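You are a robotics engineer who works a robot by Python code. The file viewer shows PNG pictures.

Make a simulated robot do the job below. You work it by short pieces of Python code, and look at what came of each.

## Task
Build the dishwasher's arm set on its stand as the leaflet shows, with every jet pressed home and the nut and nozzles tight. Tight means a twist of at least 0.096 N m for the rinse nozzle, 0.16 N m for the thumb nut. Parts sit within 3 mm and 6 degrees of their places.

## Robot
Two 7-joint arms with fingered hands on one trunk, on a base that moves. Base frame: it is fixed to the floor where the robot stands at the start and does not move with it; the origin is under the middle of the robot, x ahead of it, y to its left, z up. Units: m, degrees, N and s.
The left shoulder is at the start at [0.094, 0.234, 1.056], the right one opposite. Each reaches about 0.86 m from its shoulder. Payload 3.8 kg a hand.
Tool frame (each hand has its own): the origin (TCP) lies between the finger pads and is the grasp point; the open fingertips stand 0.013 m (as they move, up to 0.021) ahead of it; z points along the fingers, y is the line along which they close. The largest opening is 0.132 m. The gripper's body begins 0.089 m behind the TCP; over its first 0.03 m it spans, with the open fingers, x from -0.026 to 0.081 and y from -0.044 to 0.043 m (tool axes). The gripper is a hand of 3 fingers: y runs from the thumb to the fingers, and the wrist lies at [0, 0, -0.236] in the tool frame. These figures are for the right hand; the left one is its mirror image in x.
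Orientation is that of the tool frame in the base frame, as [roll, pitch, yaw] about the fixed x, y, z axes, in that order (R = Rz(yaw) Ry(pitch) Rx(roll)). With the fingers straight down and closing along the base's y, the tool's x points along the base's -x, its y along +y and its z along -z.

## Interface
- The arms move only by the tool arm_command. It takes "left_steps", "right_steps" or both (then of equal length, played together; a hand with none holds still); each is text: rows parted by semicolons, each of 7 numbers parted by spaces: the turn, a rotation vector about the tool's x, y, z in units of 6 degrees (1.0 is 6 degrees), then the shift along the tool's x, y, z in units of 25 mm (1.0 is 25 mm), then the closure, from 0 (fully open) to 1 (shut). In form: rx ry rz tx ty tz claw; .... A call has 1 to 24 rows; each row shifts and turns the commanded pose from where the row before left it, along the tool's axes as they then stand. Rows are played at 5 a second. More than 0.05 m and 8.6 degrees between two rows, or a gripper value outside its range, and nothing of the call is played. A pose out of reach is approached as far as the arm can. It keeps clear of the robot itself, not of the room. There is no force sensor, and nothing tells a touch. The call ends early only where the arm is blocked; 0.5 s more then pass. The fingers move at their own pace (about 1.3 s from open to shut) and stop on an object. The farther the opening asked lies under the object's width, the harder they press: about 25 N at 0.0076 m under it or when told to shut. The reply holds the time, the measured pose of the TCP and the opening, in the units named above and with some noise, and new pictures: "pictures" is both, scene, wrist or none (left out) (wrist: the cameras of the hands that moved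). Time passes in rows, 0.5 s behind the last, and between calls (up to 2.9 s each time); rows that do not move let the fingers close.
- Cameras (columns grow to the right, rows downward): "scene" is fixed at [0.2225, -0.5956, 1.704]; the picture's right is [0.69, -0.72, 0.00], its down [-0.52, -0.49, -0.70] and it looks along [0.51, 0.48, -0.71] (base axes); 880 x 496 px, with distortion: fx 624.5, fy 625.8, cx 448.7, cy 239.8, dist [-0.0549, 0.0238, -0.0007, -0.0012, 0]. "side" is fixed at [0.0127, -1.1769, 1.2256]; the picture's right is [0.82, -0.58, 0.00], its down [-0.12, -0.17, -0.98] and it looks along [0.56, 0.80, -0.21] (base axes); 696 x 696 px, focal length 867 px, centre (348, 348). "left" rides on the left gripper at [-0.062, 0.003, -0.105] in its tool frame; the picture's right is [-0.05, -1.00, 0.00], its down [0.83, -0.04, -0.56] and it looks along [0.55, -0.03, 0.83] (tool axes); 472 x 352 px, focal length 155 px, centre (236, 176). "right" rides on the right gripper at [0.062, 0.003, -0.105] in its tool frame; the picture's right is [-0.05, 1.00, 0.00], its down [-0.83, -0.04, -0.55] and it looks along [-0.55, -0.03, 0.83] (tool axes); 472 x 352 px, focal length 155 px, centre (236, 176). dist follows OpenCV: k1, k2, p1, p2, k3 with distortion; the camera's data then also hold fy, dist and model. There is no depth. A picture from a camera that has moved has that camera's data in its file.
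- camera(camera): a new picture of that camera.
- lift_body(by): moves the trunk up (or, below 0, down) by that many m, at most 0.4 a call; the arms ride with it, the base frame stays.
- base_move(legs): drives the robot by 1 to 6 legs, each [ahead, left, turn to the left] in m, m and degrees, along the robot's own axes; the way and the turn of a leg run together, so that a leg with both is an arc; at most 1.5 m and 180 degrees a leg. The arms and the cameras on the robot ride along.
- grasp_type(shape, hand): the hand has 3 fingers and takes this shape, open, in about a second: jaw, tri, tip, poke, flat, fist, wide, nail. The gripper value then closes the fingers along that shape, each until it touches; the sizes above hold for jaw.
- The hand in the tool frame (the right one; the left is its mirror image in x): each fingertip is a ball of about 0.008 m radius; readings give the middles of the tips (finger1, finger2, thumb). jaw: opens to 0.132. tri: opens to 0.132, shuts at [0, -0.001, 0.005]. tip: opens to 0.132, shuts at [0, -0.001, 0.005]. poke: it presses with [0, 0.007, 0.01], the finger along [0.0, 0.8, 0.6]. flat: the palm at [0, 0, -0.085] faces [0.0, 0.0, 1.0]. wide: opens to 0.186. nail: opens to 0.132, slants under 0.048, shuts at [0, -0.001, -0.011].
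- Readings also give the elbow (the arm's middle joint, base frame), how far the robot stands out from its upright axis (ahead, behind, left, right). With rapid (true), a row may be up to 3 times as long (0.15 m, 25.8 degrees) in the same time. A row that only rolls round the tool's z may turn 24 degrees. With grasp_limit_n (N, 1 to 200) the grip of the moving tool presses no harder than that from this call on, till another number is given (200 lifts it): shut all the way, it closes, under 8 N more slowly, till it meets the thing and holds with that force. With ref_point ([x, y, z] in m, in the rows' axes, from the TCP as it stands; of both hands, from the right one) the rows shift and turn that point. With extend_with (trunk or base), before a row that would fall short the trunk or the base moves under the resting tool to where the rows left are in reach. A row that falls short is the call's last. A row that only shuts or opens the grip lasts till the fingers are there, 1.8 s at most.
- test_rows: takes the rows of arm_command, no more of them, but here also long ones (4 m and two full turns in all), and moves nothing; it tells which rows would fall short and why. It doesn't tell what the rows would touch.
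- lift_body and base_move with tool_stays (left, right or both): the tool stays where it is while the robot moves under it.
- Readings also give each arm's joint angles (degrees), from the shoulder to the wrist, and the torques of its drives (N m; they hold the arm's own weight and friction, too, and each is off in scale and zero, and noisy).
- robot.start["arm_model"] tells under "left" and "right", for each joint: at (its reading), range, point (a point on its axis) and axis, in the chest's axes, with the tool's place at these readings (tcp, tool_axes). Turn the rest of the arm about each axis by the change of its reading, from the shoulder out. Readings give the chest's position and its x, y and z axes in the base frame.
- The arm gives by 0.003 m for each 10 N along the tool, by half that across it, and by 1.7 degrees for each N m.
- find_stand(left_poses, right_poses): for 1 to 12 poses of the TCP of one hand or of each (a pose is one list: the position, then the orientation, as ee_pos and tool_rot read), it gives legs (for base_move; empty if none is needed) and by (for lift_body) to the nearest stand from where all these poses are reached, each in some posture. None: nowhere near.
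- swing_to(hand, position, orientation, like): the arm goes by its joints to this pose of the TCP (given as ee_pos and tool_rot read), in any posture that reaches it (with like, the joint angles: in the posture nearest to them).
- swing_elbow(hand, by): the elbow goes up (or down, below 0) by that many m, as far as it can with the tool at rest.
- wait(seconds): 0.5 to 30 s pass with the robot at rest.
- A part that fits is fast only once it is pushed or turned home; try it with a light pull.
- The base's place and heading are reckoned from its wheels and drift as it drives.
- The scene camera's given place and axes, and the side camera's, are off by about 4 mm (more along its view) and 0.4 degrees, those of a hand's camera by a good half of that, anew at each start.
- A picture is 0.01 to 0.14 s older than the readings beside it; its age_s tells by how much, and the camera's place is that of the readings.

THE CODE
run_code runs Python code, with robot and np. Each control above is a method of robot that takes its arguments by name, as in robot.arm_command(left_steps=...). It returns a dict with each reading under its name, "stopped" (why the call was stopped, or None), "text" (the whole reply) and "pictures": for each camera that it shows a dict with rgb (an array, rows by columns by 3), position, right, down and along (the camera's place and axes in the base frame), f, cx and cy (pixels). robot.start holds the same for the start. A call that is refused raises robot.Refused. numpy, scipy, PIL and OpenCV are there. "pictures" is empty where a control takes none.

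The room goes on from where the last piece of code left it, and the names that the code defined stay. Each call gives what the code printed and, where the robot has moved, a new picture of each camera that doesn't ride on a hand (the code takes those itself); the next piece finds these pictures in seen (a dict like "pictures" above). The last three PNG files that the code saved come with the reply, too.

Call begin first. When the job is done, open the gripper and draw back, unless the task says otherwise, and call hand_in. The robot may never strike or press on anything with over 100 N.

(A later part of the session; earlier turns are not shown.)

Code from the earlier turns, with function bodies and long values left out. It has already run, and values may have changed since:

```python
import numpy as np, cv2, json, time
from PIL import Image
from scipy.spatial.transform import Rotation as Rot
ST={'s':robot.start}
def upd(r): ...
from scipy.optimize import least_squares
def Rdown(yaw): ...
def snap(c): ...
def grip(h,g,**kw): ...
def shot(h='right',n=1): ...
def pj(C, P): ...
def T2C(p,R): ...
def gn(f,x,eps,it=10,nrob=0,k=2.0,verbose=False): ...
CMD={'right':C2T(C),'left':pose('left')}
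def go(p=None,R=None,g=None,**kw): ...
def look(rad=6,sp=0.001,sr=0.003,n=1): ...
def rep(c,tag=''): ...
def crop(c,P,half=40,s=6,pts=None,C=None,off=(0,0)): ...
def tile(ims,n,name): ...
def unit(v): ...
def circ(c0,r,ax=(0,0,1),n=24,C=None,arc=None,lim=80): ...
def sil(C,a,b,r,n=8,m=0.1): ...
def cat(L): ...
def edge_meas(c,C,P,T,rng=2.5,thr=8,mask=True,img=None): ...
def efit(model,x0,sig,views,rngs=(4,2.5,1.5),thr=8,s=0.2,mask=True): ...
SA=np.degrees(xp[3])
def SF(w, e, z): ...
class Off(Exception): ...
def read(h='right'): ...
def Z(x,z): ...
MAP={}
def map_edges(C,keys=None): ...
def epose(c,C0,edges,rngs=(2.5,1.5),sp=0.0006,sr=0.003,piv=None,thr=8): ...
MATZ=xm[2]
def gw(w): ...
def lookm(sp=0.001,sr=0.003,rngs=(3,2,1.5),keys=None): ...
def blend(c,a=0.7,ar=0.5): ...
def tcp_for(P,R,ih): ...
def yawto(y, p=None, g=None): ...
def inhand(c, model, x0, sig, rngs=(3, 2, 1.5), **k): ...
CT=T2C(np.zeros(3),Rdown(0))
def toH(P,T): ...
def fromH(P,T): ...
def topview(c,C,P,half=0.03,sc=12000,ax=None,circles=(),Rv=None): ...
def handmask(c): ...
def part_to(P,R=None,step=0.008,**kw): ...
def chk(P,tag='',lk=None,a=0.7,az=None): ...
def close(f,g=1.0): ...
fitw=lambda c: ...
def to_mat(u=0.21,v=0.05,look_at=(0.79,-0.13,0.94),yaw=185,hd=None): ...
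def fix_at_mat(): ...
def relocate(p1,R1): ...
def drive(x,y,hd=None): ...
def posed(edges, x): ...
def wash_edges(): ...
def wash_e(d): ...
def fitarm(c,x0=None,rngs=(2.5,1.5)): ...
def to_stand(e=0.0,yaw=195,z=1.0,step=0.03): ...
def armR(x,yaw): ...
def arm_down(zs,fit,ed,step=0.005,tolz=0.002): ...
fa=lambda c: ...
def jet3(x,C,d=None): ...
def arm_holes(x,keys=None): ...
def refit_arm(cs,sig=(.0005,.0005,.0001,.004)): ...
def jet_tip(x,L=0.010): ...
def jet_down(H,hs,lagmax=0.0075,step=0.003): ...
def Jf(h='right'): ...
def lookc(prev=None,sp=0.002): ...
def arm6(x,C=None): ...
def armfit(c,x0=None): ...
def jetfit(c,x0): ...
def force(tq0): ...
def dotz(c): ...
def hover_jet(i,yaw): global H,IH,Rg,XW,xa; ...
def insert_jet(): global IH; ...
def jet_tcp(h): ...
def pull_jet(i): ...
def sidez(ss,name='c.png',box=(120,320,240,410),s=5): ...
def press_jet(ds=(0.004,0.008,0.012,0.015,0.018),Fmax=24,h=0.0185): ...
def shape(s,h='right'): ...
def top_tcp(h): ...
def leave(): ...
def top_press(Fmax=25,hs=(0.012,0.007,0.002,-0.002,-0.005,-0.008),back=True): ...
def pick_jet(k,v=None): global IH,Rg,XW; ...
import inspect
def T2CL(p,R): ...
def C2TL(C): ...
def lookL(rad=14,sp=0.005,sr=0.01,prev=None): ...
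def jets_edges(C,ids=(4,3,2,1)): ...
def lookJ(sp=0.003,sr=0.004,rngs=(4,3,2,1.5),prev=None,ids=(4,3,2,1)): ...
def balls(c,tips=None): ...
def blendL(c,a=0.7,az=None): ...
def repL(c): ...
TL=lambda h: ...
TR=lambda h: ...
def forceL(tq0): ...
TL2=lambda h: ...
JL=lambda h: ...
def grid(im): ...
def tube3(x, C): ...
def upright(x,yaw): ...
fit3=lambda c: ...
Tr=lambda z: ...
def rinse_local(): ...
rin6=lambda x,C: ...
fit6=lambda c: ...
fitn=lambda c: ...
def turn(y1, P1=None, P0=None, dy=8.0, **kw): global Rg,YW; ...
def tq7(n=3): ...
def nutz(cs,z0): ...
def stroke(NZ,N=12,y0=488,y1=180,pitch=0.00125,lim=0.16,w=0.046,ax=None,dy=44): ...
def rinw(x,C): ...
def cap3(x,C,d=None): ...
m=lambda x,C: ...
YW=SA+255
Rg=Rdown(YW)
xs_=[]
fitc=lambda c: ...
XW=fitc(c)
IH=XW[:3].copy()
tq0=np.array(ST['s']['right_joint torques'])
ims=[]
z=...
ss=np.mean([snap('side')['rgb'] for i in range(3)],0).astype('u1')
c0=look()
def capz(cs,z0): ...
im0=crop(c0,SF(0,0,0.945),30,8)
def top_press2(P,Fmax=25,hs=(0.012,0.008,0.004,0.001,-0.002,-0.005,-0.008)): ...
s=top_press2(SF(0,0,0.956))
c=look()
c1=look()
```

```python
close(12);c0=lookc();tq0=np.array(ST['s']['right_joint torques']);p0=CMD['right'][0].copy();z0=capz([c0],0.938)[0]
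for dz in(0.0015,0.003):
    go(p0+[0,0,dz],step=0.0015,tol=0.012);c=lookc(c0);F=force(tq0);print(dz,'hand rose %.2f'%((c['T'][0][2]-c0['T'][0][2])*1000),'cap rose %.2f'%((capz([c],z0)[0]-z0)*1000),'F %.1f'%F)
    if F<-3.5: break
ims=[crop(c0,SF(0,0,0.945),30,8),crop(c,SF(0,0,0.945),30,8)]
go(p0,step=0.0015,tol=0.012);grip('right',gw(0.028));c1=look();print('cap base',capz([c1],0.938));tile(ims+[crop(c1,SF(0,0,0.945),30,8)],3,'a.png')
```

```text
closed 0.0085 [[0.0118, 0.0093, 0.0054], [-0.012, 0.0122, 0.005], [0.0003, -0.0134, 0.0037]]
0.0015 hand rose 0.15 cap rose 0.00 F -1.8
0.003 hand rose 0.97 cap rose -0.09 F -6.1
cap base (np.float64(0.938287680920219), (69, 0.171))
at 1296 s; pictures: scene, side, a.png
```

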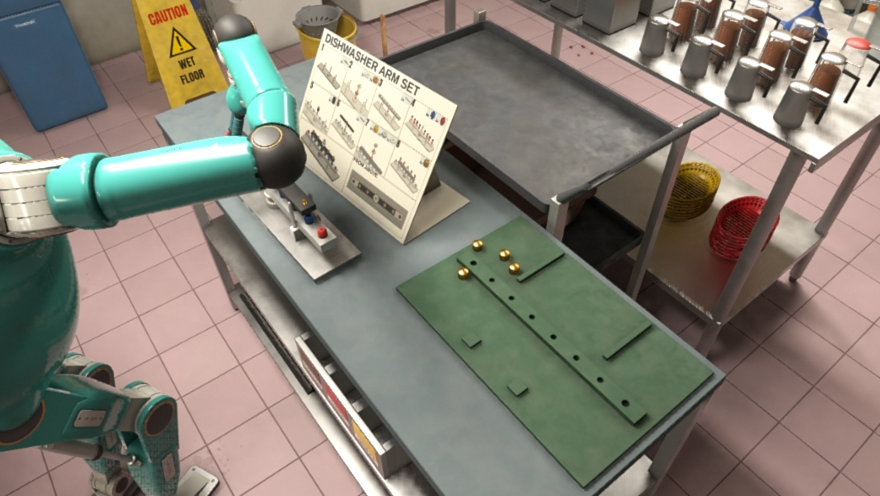

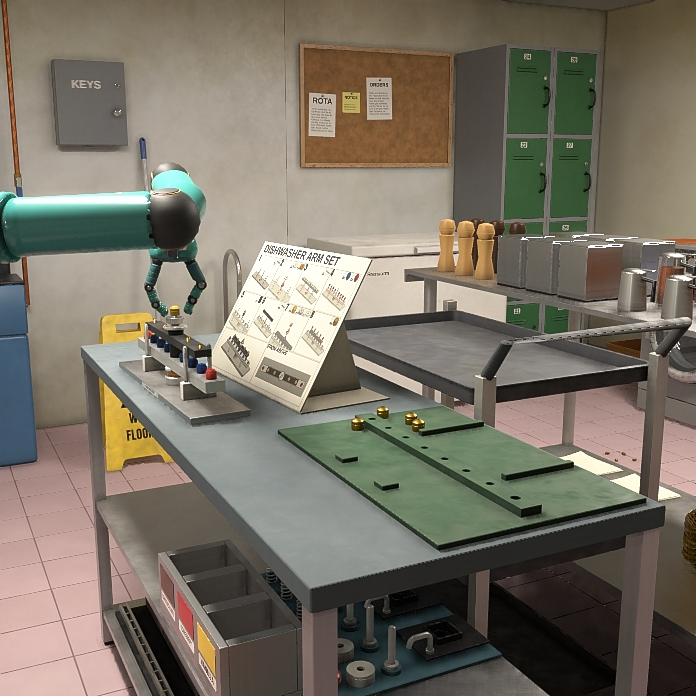

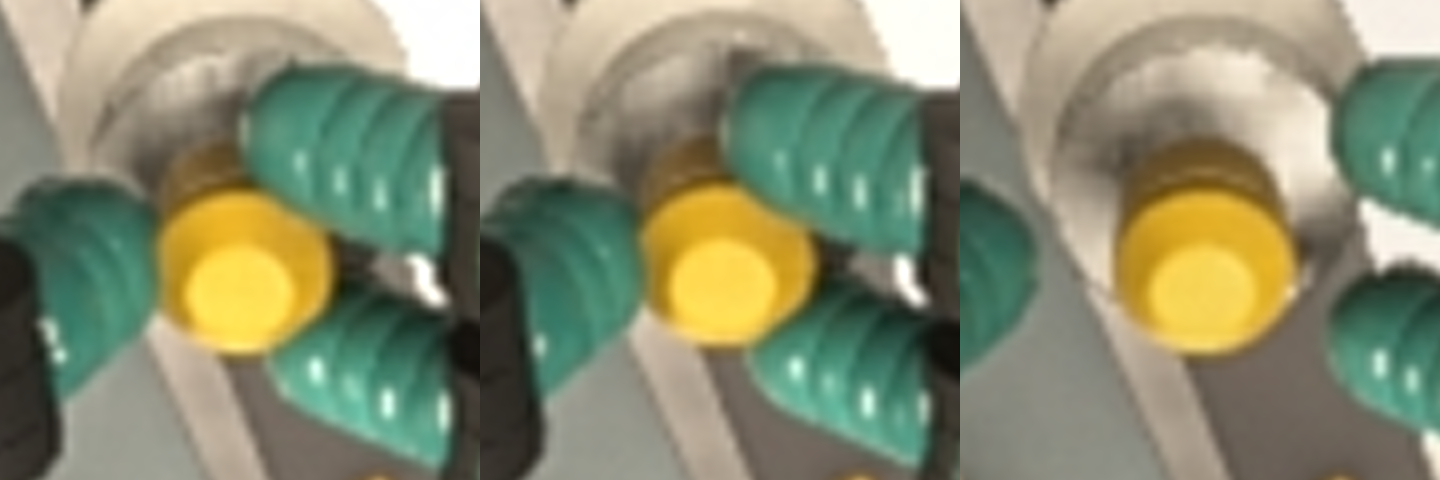

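```python
go(Z(CMD['right'][0],0.99),step=0.01);to_mat(0.21,0.07)
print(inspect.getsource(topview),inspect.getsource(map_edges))
Rg=Rdown(172);yawto(172,(0.86,-0.09,0.90),gw(0.07));c=lookm(0.002);rep(c);blend(c,0.9,0.6);cs=[]
for P in ((0.84,-0.08,0.865),(0.90,-0.08,0.865),(0.93,-0.13,0.865),(0.87,-0.13,0.865)):
    go(P,step=0.02);c=lookm();rep(c);cs.append(c)
def ortho(c,x0,x1,y0,y1,z,s=5000):
    X,Y=np.meshgrid(np.arange(x1,x0,-1/s),np.arange(y1,y0,-1/s),indexing='ij');uv,_=pj(c['C'],np.stack([X,Y,X*0+z],-1));uv=uv.astype('f4')
    im=cv2.remap(c['rgb'],uv[...,0],uv[...,1],cv2.INTER_CUBIC)
    for xx in np.arange(np.ceil(x0*100),x1*100):
        for yy in np.arange(np.ceil(y0*100),y1*100): cv2.circle(im,(int((y1-yy/100)*s),int((x1-xx/100)*s)),1,(255,0,255),-1)
    return im
tile([ortho(c,0.78,0.94,-0.19,-0.01,0.808,4500) for c in (cs[1],cs[2])],2,'a.png')
tile([crop(cs[0],MAP['n4'][1]+[0,0,0.008],22,12),crop(cs[1],MAP['n1'][1]+[0,0,0.008],22,12),crop(cs[3],MAP['n3'][1]+[0,0,0.008],22,12)],3,'b.png')
```

```text
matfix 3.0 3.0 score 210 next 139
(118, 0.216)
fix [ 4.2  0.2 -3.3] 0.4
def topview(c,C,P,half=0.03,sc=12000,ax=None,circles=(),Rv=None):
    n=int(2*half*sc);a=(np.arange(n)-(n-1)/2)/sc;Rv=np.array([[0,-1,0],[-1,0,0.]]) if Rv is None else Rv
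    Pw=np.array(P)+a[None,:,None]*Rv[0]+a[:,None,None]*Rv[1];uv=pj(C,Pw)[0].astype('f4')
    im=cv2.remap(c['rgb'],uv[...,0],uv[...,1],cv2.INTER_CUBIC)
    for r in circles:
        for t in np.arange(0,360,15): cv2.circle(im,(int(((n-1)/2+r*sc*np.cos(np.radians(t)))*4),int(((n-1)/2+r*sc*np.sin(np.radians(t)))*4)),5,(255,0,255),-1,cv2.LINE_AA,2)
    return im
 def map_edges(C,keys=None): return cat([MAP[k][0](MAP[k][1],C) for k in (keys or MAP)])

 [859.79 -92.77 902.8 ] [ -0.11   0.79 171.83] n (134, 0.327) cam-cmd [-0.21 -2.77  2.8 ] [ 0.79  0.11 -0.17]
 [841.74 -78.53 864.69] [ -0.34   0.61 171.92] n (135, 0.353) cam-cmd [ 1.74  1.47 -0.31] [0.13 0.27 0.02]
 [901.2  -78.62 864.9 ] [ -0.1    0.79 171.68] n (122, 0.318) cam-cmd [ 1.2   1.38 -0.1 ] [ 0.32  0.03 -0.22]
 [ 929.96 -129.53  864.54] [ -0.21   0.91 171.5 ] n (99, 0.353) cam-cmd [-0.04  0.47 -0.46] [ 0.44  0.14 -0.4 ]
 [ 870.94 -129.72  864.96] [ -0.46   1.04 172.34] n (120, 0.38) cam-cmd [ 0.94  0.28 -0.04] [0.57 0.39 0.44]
at 1312 s; pictures: scene, side, a.png, b.png
```

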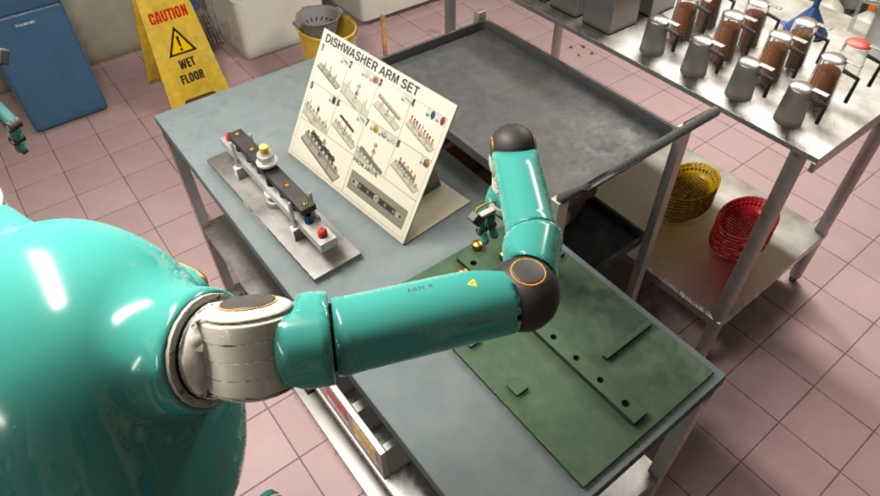

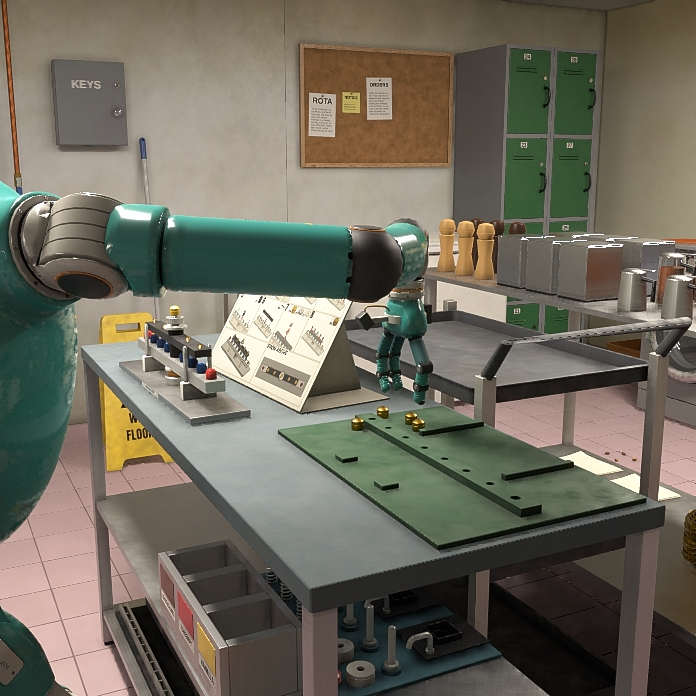

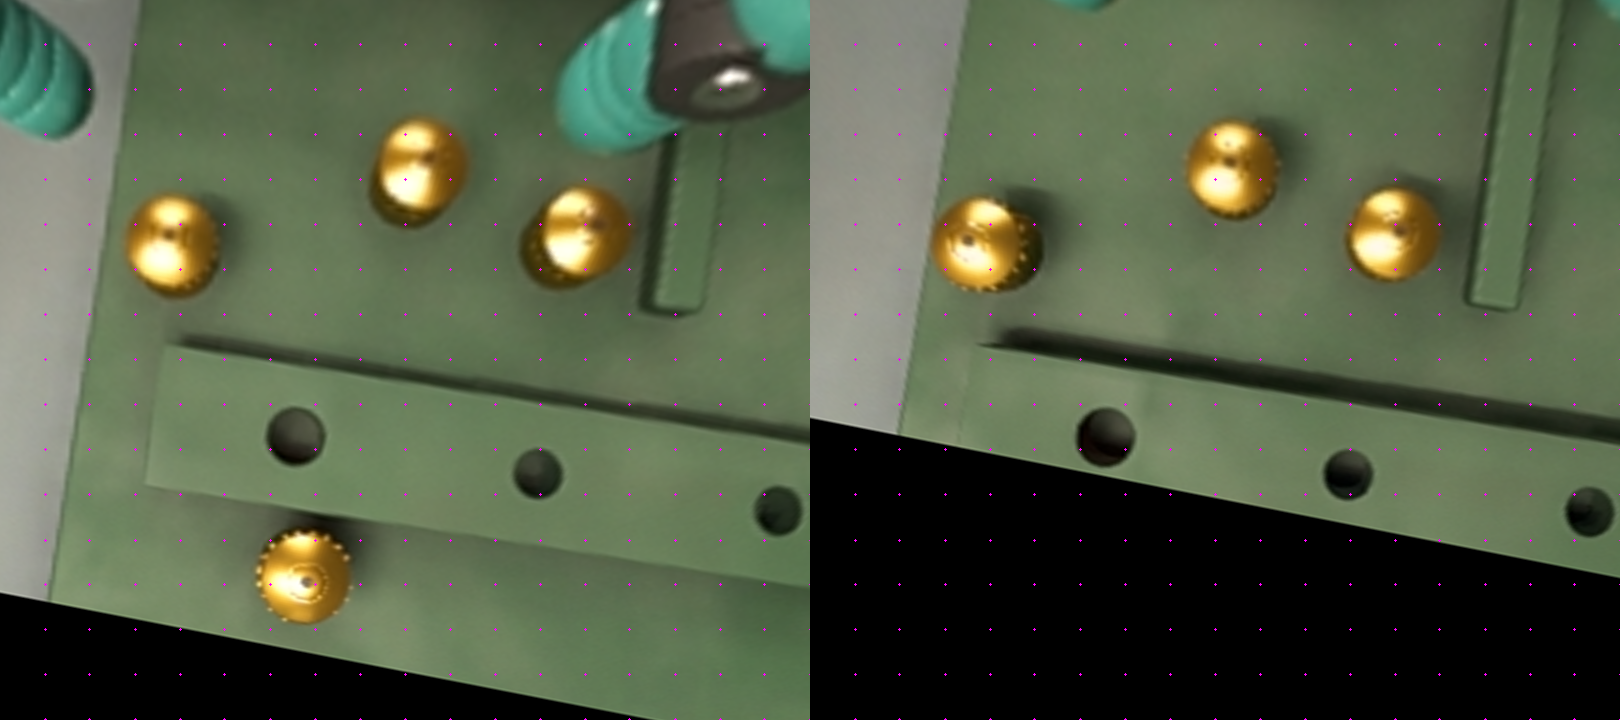

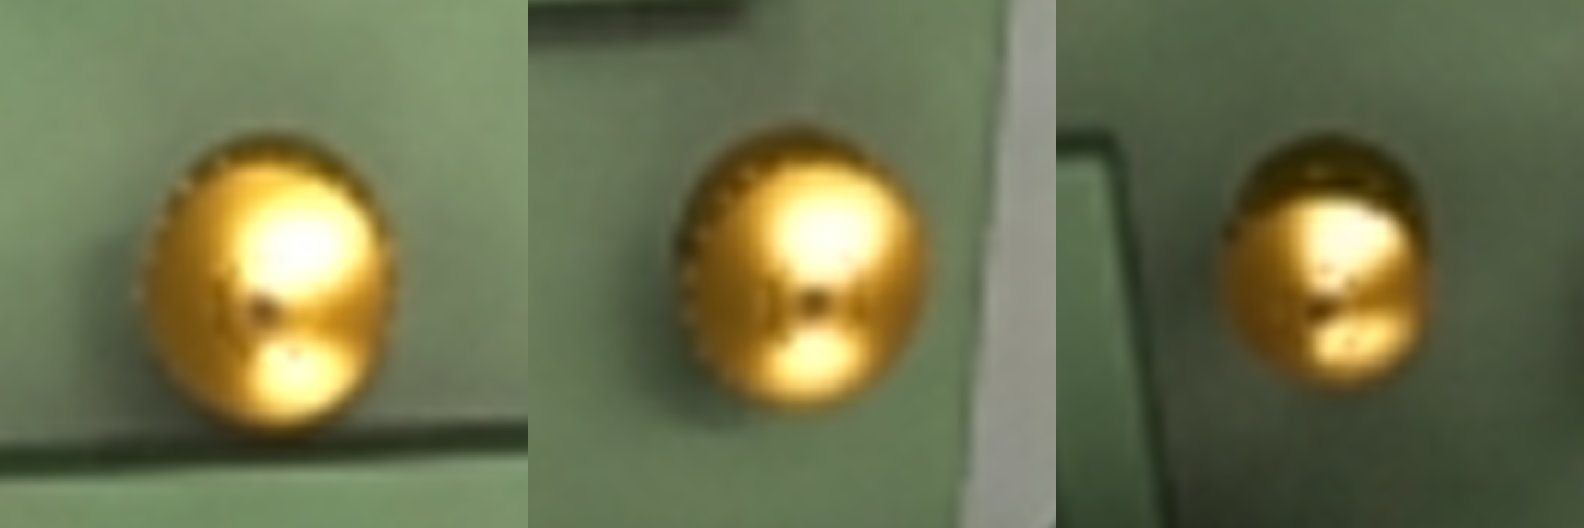

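```python
def true_tilt(n=5):
    # bring the commanded tilt in line with the mean of the readings, then stand the tool upright
    Rs=[];
    for i in range(n): upd(robot.wait(seconds=0.5));Rs.append(read()[1])
    Rm=Rot.from_matrix(Rs).mean().as_matrix();p,R=CMD['right'];rv=Rot.from_matrix(Rm@R.T).as_rotvec();print('read-cmd',np.degrees(rv).round(2),((read()[0]-p)*1000).round(1));return rv
rv=true_tilt()
p,R=CMD['right'];CMD['right']=(p,Rot.from_rotvec(np.r_[rv[:2],0]*0.8).as_matrix()@R)
def noz3(x,C,d=None):
    d=ND3 if d is None else d;ax=unit([x[3],x[4],1]);b=x[:3]
    return cat([circ(b,d[0],ax,n=14,C=C,arc='near',lim=60),circ(b+ax*d[1],d[2],ax,n=36),circ(b+ax*d[3],d[4],ax,n=10)])
b=MAP['n1'][1].copy();Rg=Rdown(172);go(Z(tcp_for(b,Rg,(0,0.003,0)),0.845),Rg,gw(0.032),step=0.015)
p0=CMD['right'][0].copy();cs=[]
for d in ((0,0,0),(-0.025,0,0),(0.025,0,0),(0,0,0),(0,0,-0.015)):
    go(p0+np.array(d),step=0.008);c=shot();c['C']=T2C(*CMD['right']);cs.append(c)
m=lambda x,C:noz3(np.r_[x[:3],0,0],C,x[3:8])
x,sd,q=efit(m,np.r_[b[:2],0.796,0.0096,0.013,0.0098,0.018,0.0013],[.003,.003,.002,.0005,.001,.0005,.002,.0003],cs,(4,3,2,1.5,1.2));print((x*1000).round(2),(sd*1000).round(2),q)
tile([crop(c,x[:3]+[0,0,0.008],20,10,m(x,c['C'])[0]) for c in cs[:3]+cs[4:]],4,'a.png')
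ss=np.mean([snap('side')['rgb'] for i in range(3)],0).astype('u1');Image.fromarray(cv2.resize(ss[395:440,345:435],None,fx=14,fy=14,interpolation=cv2.INTER_CUBIC)).save('b.png')
```

```text
read-cmd [-0.37 -0.79 -0.05] [1.9 4.  1.3]
[885.34 -49.9  795.03   9.72  14.72   9.42  18.36   1.47] [0.09 0.03 0.3  0.09 0.31 0.02 0.32 0.04] (256, 0.279)
at 1322 s; pictures: scene, side, a.png, b.png
```

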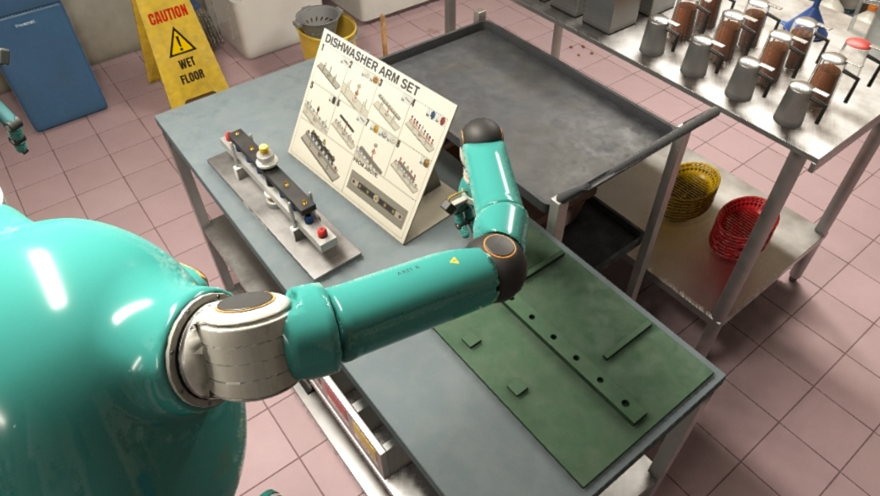

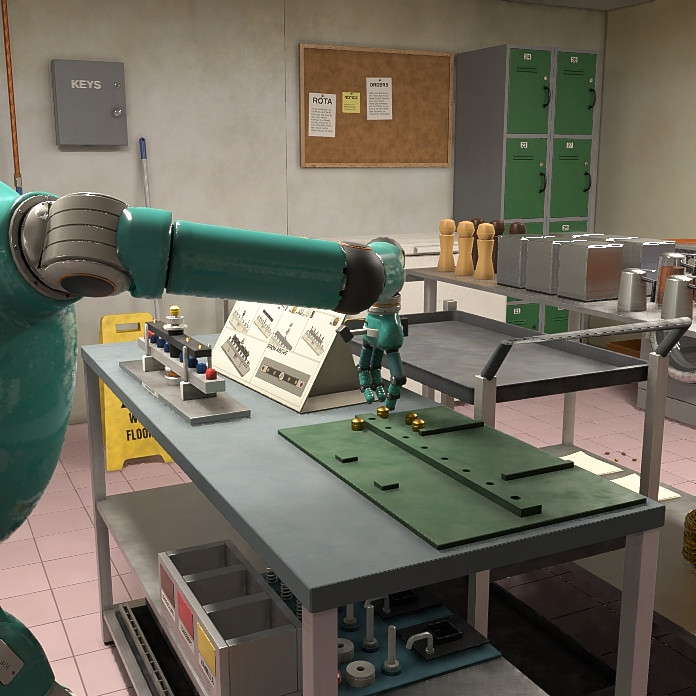

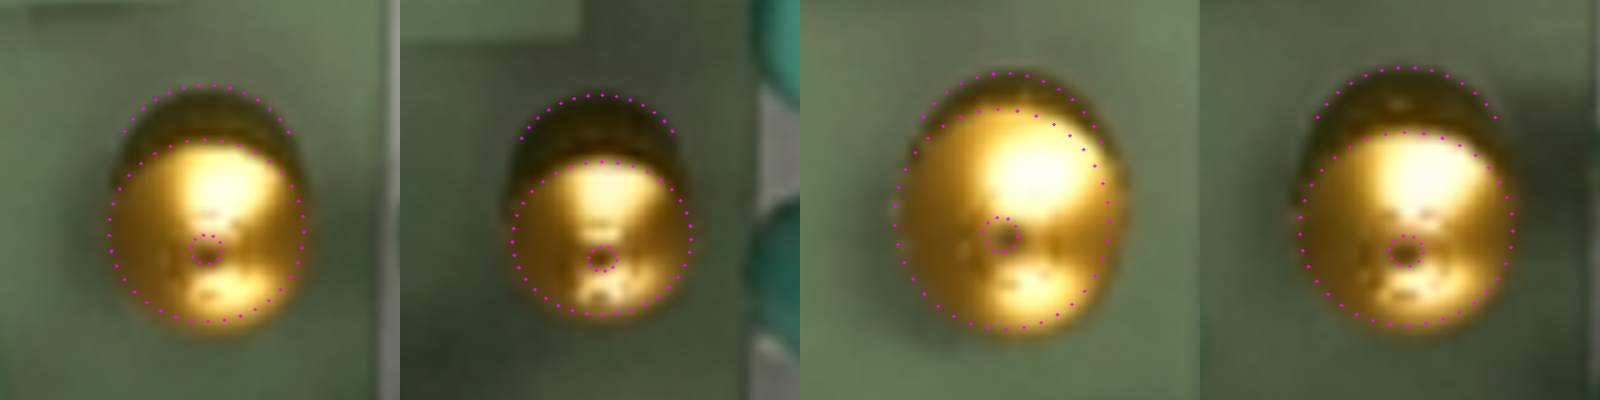

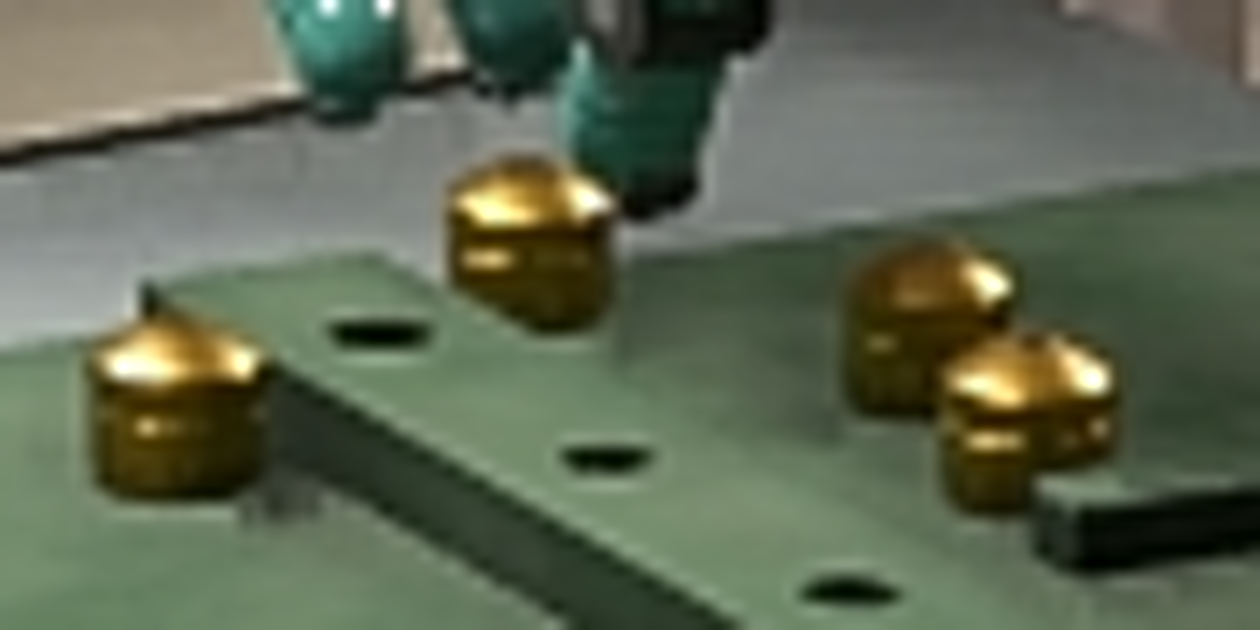

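```python
def chroma(c,lo=-0.09,hi=0.04):
    r,g,b=[c['rgb'][...,i].astype('f4') for i in range(3)];handmask(c)
    k=(r-g)/(r+g+8)+0.25*np.clip((g-b)/(g+b+8)-0.16,0,1);k=np.clip((k-lo)/(hi-lo),0,1)*200
    return dict(c,rgb=np.repeat(k[...,None],3,2).astype('u1'))
def nozout(x,C,d):
    ax=unit([x[3],x[4],1]);b=x[:3]
    return cat([circ(b,d[0],ax,n=14,C=C,arc='near',lim=70),sil(C,b,b+ax*d[1],d[0],3,0.2),circ(b+ax*d[1],d[0],ax,n=18,C=C,arc='far',lim=90)])
def efit2(models,x0,sig,rngs=(3,2,1.5),thr=8,s=0.2):
    # models: list of (model, view)
    x0=np.array(x0,float);sig=np.array(sig,float);x=x0.copy()
    for rng in rngs:
        M=[edge_meas(c,c['C'],*m(x,c['C']),rng,thr,True) for m,c in models];n=sum(m[2].sum() for m in M)
        f=lambda x:np.concatenate([(((pj(c['C'],mo(x,c['C'])[0])[0]-m[0])*m[1]).sum(1))[m[2]]/s for (mo,c),m in zip(models,M)]+[(x-x0)/sig])
        x,r,cov=gn(f,x,1e-6,5,n,k=max(1.5,rng*0.8))
    return x,np.sqrt(np.diag(cov)),(int(n),round(float(np.median(abs(r[:n]))*s),3) if n else None)
mo=lambda x,C:nozout(np.r_[x[:3],0,0],C,x[3:5]);md=lambda x,C:circ(x[:3]+[0,0,x[5]],x[6],n=12)
ch=[chroma(c) for c in cs]
x,sd,q=efit2([(mo,c) for c in ch]+[(md,c) for c in cs],np.r_[x[:3],0.0099,0.0135,0.0183,0.0014],[.002,.002,.002,.0005,.001,.002,.0003],(2.5,2,1.5,1.2));print((x*1000).round(2),(sd*1000).round(2),q)
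tile([crop(c,x[:3]+[0,0,0.008],20,10,cat([mo(x,c['C']),md(x,c['C'])])[0]) for c in cs[:3]+cs[4:]+ch[:3]+ch[4:]],4,'a.png')
```

```text
[886.12 -49.54 796.1   10.81  13.94  15.86   1.52] [0.09 0.03 0.27 0.04 0.24 0.2  0.04] (232, 0.283)
at 1322 s; pictures: a.png
```

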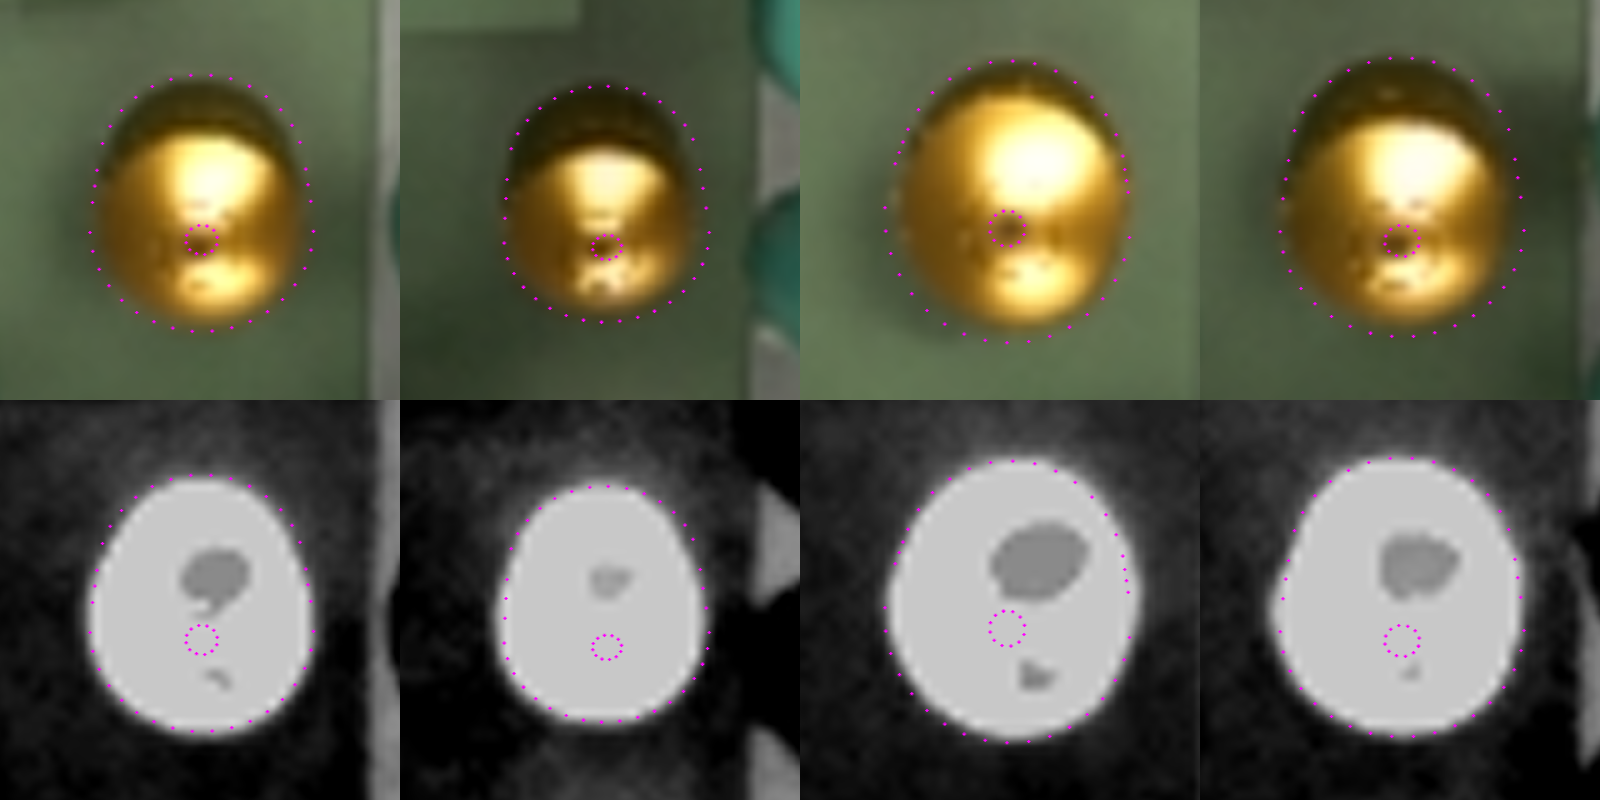

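```python
from scipy.ndimage import gaussian_filter
def dot(c,uv0,r=3):
    g=np.log(c['rgb'][...,:2].astype('f4').mean(-1)+20);x0,y0=int(round(uv0[0])),int(round(uv0[1]));k=14
    w=cv2.resize(g[y0-k:y0+k+1,x0-k:x0+k+1],None,fx=8,fy=8,interpolation=cv2.INTER_CUBIC)
    d=gaussian_filter(w,7)-gaussian_filter(w,14);yy,xx=(np.mgrid[:w.shape[0],:w.shape[1]]+0.5)/8-0.5-k
    d=np.where(np.hypot(xx+x0-uv0[0],yy+y0-uv0[1])<=r,d,9);i=np.unravel_index(d.argmin(),d.shape);return np.array([xx[i]+x0,yy[i]+y0]),float(d[i])
def tri_dot(cs,P0,sz=0.002):
    P=np.array(P0,float)
    for r in(4,2.5):
        U=[dot(c,pj(c['C'],P)[0],r) for c in cs]
        s=least_squares(lambda P:np.r_[np.concatenate([(pj(c['C'],P)[0]-u[0])/0.35 for c,u in zip(cs,U)]),(P[2]-P0[2])/sz],P,loss='soft_l1',x_scale=0.001);P=s.x
    return P,np.round(s.fun[:-1]*0.35,2),[round(u[1],2) for u in U]
P,r,st=tri_dot(cs,[0.8856,-0.0497,0.8138]);print((P*1000).round(2),r,st)
NH=0.018;ND3=np.array([0.0097,0.0138,0.0096,NH,0.0014])
def ray_z(uv,z,C=CT):
    d=C[1].T@np.array([(uv[0]-C[3])/C[2],(uv[1]-C[4])/C[2],1]);return C[0]+d*(z-C[0][2])/d[2]
def noz_ih(c,top0,r=3):
    uv,st=dot(c,pj(CT,top0)[0],r);top=ray_z(uv,top0[2])
    m=lambda x,C:cat([circ(top-unit([x[0],x[1],1])*NH,ND3[0],unit([x[0],x[1],1]),n=16,C=C,arc='near',lim=75)])
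    x,sd,q=inhand(c,m,[0,0],[.03,.03],(2.5,1.5));return top,x,round(st,2),q
bn=P-[0,0,NH];Tg=Z(tcp_for(bn,Rg,(0,0.0028,0)),bn[2]+0.0152);tq0=np.array(ST['s']['right_joint torques'])
go(Tg,step=0.004);c=shot();print('F',force(tq0));t0=toH(P,CMD['right']);t1,tl,st,q=noz_ih(c,t0);print('before',(t0*1000).round(2),(t1*1000).round(2),tl,st,q)
imA=crop(c,(0,0,-0.004),26,10,noz3(np.r_[t1-[0,0,NH],0,0],CT)[0],C=CT)
if np.linalg.norm(t1[:2]-t0[:2])>0.002: Image.fromarray(imA).save('a.png');raise Off('off')
del MAP['n1'];close(14);c=shot();t2,tl,st,q=noz_ih(c,t1);print('ih',(t2*1000).round(2),tl,st,q)
go(CMD['right'][0]+[0,0,0.012],step=0.003);go(CMD['right'][0]+[0,0,0.03],step=0.01);c=shot();NT,tl,st,q=noz_ih(c,t2);print('ih',(NT*1000).round(2),tl,st,q)
tile([imA,crop(c,(0,0,-0.004),26,10,noz3(np.r_[NT-[0,0,NH],0,0],CT)[0],C=CT)],2,'a.png')
```

```text
[886.24 -49.86 811.89] [ 0.06 -0.54  0.49  0.17 -0.78 -0.   -0.19  0.34  0.2  -0.06] [-0.2, -0.18, -0.2, -0.22, -0.23]
F 1.6633041117032277
before [ 0.  -2.8  2.8] [ 0.58 -2.98  2.8 ] [-0.0473  0.0012] -0.22 (15, 0.054)
closed 0.0139 [[0.0117, 0.0216, 0.0049], [-0.0118, 0.0186, 0.0038], [-0.0004, -0.0065, 0.003]]
ih [ 0.29 -2.3   2.8 ] [ 0.0635 -0.0221] -0.11 (3, 0.1)
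ih [-0.68 -1.58  2.8 ] [-0.0099 -0.0064] -0.11 (3, 0.258)
at 1329 s; pictures: scene, side, a.png
```

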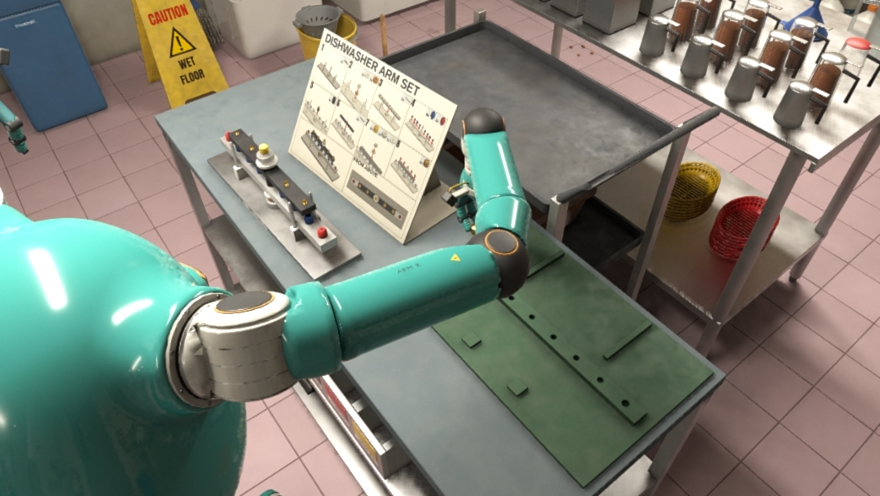

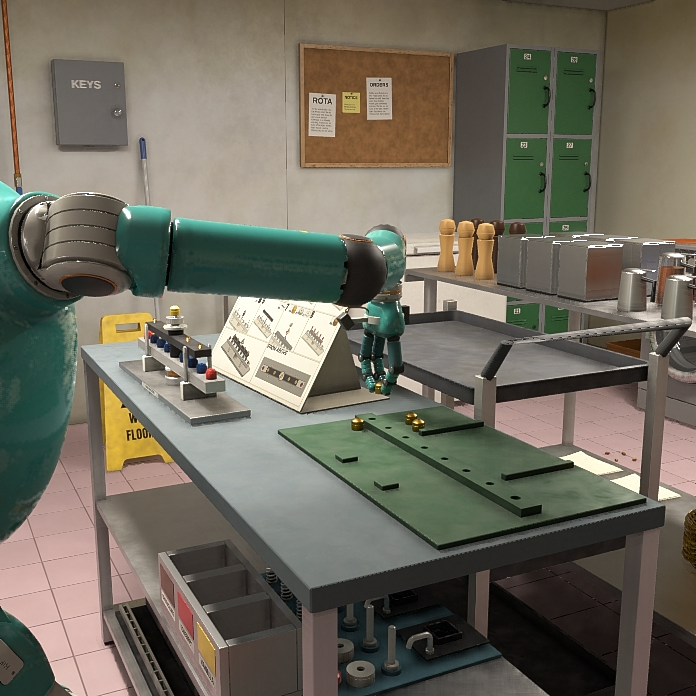

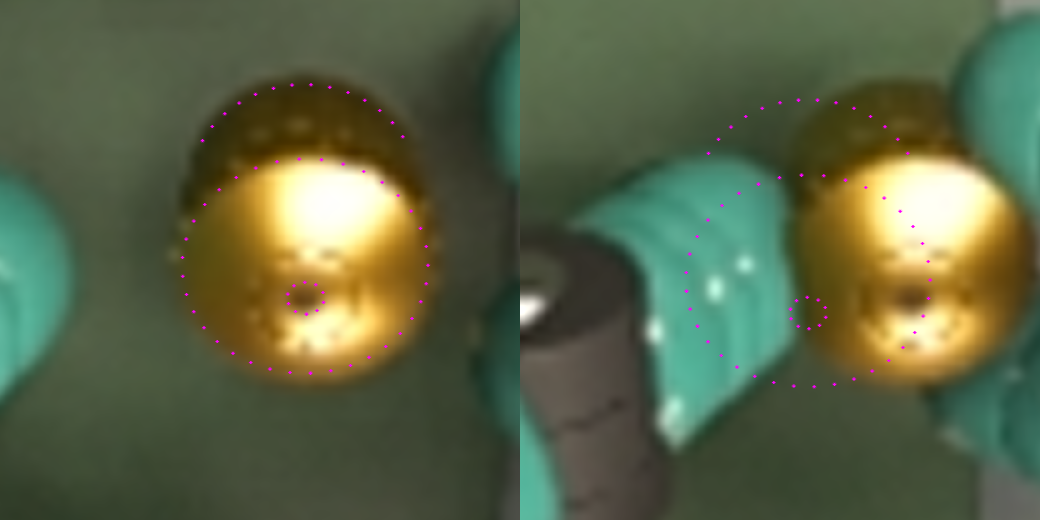

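```python
upd(robot.wait(seconds=1.0));c=shot();print(c['tips'],c['open'])
NT,tl,st,q=noz_ih(c,np.array([0.0005,-0.0095,0.003]),5);print('ih',(NT*1000).round(2),tl,st,q)
im0=crop(c,(0,-0.005,-0.004),30,9,noz3(np.r_[NT-[0,0,NH],0,0],CT)[0],C=CT)
# back down, the hand shifted so that the nozzle lands where it stood
Td=Tg+Rg@np.array([0,-(abs(NT[1])-0.0028),0]);tq0=np.array(ST['s']['right_joint torques'])
go(Td+[0,0,0.008],step=0.006);tq0=np.array(ST['s']['right_joint torques'])
for dz in(0.004,0.0025,0.0012):
    go(Td+[0,0,dz],step=0.0015);F=force(tq0);c=shot();print(dz,'F %.1f'%F,(read()[0]*1000).round(1),(noz_ih(c,NT)[0]*1000).round(2))
    if F>1.5: break
grip('right',gw(0.040));c=shot();c['C']=T2C(*CMD['right']);print(c['tips'])
tile([im0,crop(c,(0,-0.005,-0.004),30,9,None,C=CT)],2,'a.png')
```

```text
[[0.0115, 0.0196, 0.0046], [-0.0117, 0.0179, 0.0056], [0.0003, -0.0078, 0.0022]] 0.0122
ih [ 0.25 -9.6   3.  ] [-0.0395 -0.0281] -0.25 (10, 0.107)
0.004 F 1.0 [887.9 -56.  814. ] [ 0.25 -9.6   3.  ]
0.0025 F 1.6 [886.4 -54.7 812.9] [ 0.25 -9.6   3.  ]
[[0.0124, 0.0279, 0.0055], [-0.0122, 0.0283, 0.0052], [0.0005, -0.0281, 0.004]]
at 1334 s; pictures: scene, side, a.png
```

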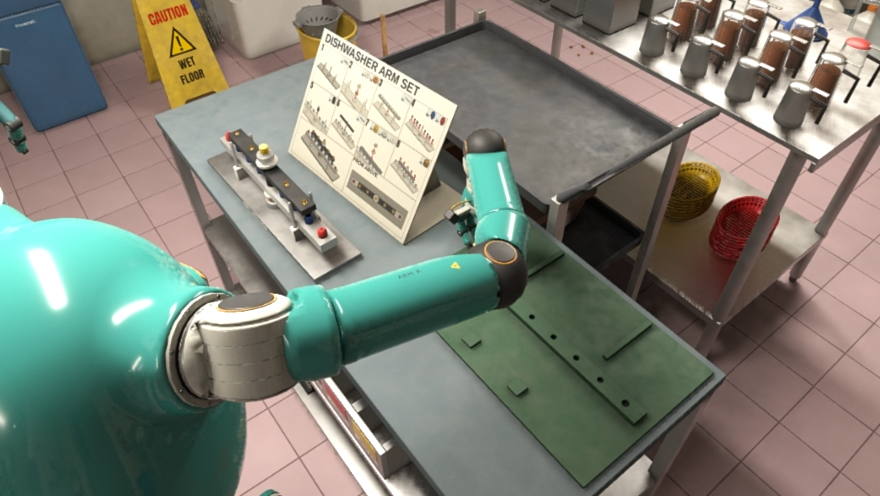

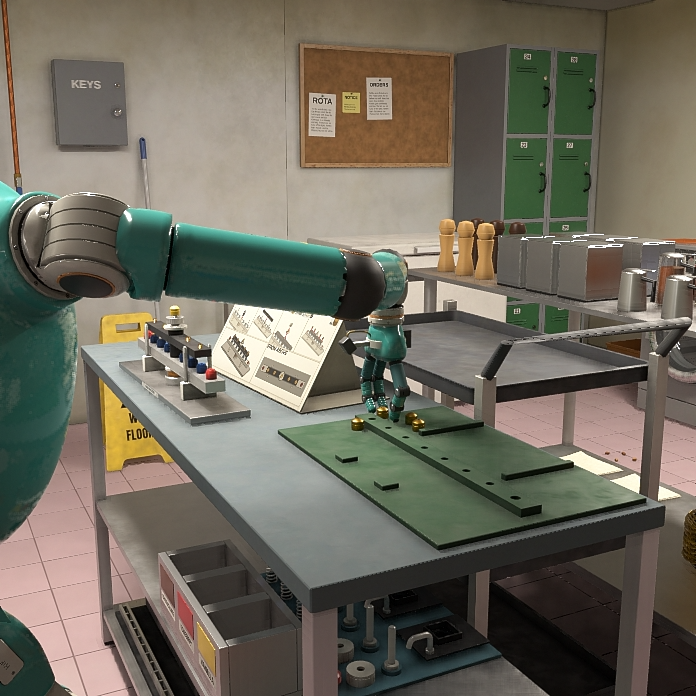

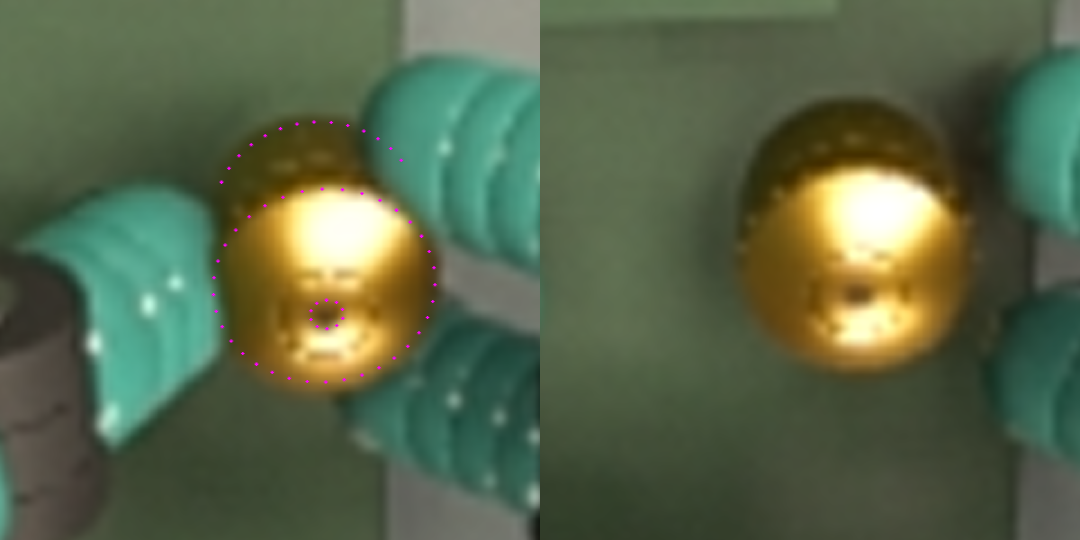

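```python
go(CMD['right'][0]+[0,0,0.012],step=0.004);go(Z(CMD['right'][0],0.838),step=0.01)
p0=CMD['right'][0].copy();cs=[]
for d in ((0,0,0),(-0.03,0,0),(-0.03,-0.03,0),(0.0,-0.03,0),(0.02,0,0),(0,0,0)):
    go(p0+np.array(d),step=0.008);c=shot();c['C']=T2C(*CMD['right']);cs.append(c)
holes=lambda x,C:cat([circ(x[:3],x[3],n=24),circ([x[4],x[5],x[2]],x[6],n=24)])
xh,sd,q=efit(holes,[0.8429,-0.0758,0.807,0.0061,0.8349,-0.1296,0.0051],[.003,.003,.003,.0005,.003,.003,.0005],cs,(5,3,2,1.5));print((xh*1000).round(2),(sd*1000).round(2),q)
P,r,st=tri_dot(cs,[0.8862,-0.0497,0.812],0.01);print((P*1000).round(2),r,st)
bs=lambda x,C:cat([circ(x[:3],x[3],n=14,C=C,arc='near',lim=60),circ(x[:3]+[0,0,x[4]],x[5],n=14,C=C,arc='near',lim=50)])
xb,sd,q=efit(bs,np.r_[P[:2],xh[2]-0.0122,0.0099,0.0135,0.0099],[.0001,.0001,.0001,.001,.003,.0002],cs,(3,2,1.5));print((xb*1000).round(2),(sd*1000).round(2),q)
tile([crop(c,(0.865,-0.06,0.805),50,4,np.vstack([holes(xh,0)[0],bs(xb,c['C'])[0],[P]])) for c in cs],3,'a.png')
```

```text
[ 842.85  -77.57  806.55    6.53  834.5  -132.21    5.51] [0.04 0.04 0.12 0.02 0.03 0.07 0.02] (268, 0.421)
[886.06 -49.03 811.23] [ 1.03 -0.03  1.13 -0.27  0.29  2.27 -1.82  1.61 -0.43 -0.11 -0.22 -0.91] [-0.23, -0.16, -0.2, -0.06, -0.22, -0.23]
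[886.   -49.39 794.32  10.13  15.1    9.92] [0.08 0.04 0.1  0.08 0.24 0.1 ] (142, 0.399)
at 1343 s; pictures: scene, side, a.png
```

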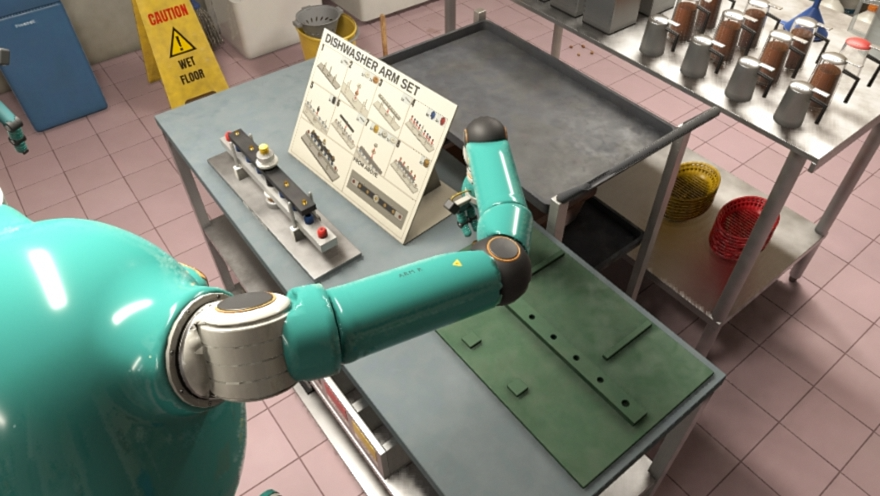

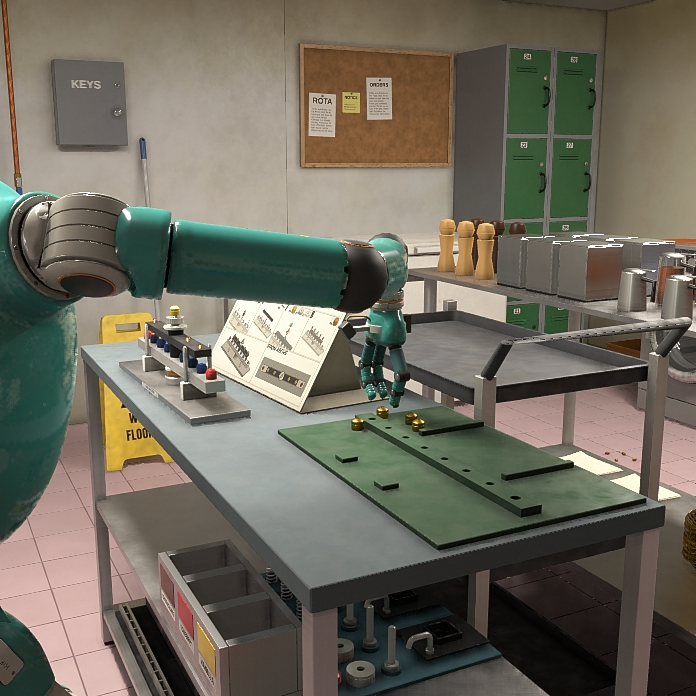

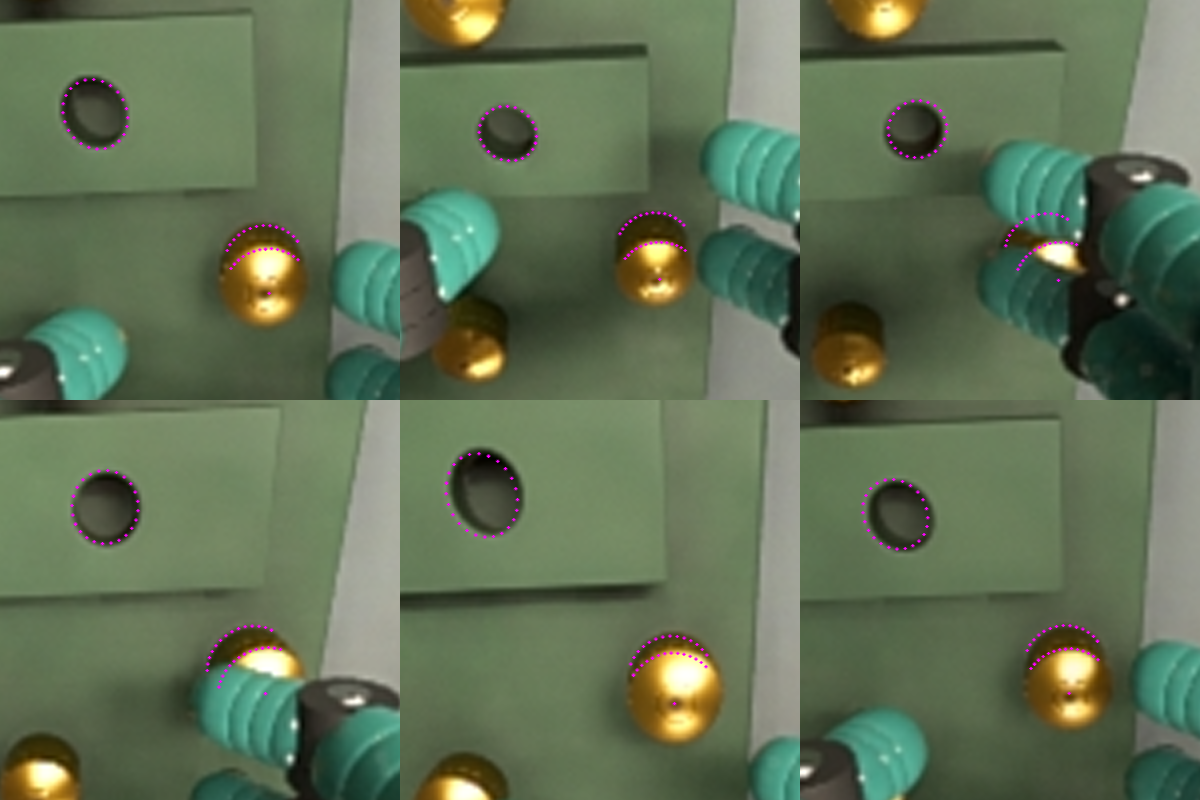

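```python
NOZ={k:MAP.pop(k)[1] for k in ('n2','n3','n4')};NOZ['n1']=np.array([0.8858,-0.048,0.7957])
def rackm(x,C): return cat([circ(np.r_[x[:2]+k*0.05505*np.array([np.sin(-x[3]),np.cos(x[3])]),x[2]],0.0065 if k in(0,7) else 0.0055,n=20) for k in range(8)])
MAP['rack']=(rackm,np.array([0.7844,-0.4567,0.808,-0.1515]))
NH=0.017;ND3=np.array([0.0100,0.0138,0.0099,NH,0.0014]);NZT=MATZ+NH
for c in cs:
    c0=c['C'];c['C'],x,q=epose(c,c0,lambda C:map_edges(C),(4,3,2,1.5),0.002,0.003);print((x[:3]*1000).round(2),np.degrees(x[3:]).round(2),q)
ok=[cs[i] for i in(0,1,4,5)]
P,r,st=tri_dot(ok,[0.8862,-0.048,0.8127],0.01);print((P*1000).round(2),r,st)
xb,sd,q=efit(bs,np.r_[P[:2],MATZ,0.0099,0.0135,0.0099],[.0001,.0001,.0001,.001,.003,.0002],ok,(3,2,1.5));print((xb*1000).round(2),(sd*1000).round(2),q)
tile([crop(c,(0.865,-0.06,0.805),50,4,np.vstack([map_edges(c['C'])[0],bs(xb,c['C'])[0],[P]])) for c in cs],3,'a.png')
```

```text
[ 0.68  1.47 -0.46] [0.22 0.86 0.11] (108, 0.134)
[0.32 1.52 0.22] [0.16 0.59 0.06] (117, 0.12)
[0.1  2.56 0.49] [0.27 0.74 0.15] (129, 0.109)
[ 0.02  1.38 -0.54] [0.21 1.06 0.14] (114, 0.154)
[ 0.46  0.16 -1.7 ] [0.28 1.06 0.14] (98, 0.151)
[-0.38  0.39 -0.39] [0.25 0.81 0.14] (108, 0.14)
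[885.53 -48.43 812.23] [-0.09  0.01  0.14  0.02 -0.02  0.04 -0.01 -0.06] [-0.23, -0.16, -0.22, -0.23]
[885.27 -48.47 795.73  10.49  15.13  10.06] [0.08 0.04 0.09 0.07 0.23 0.09] (111, 0.105)
at 1343 s; pictures: a.png
```

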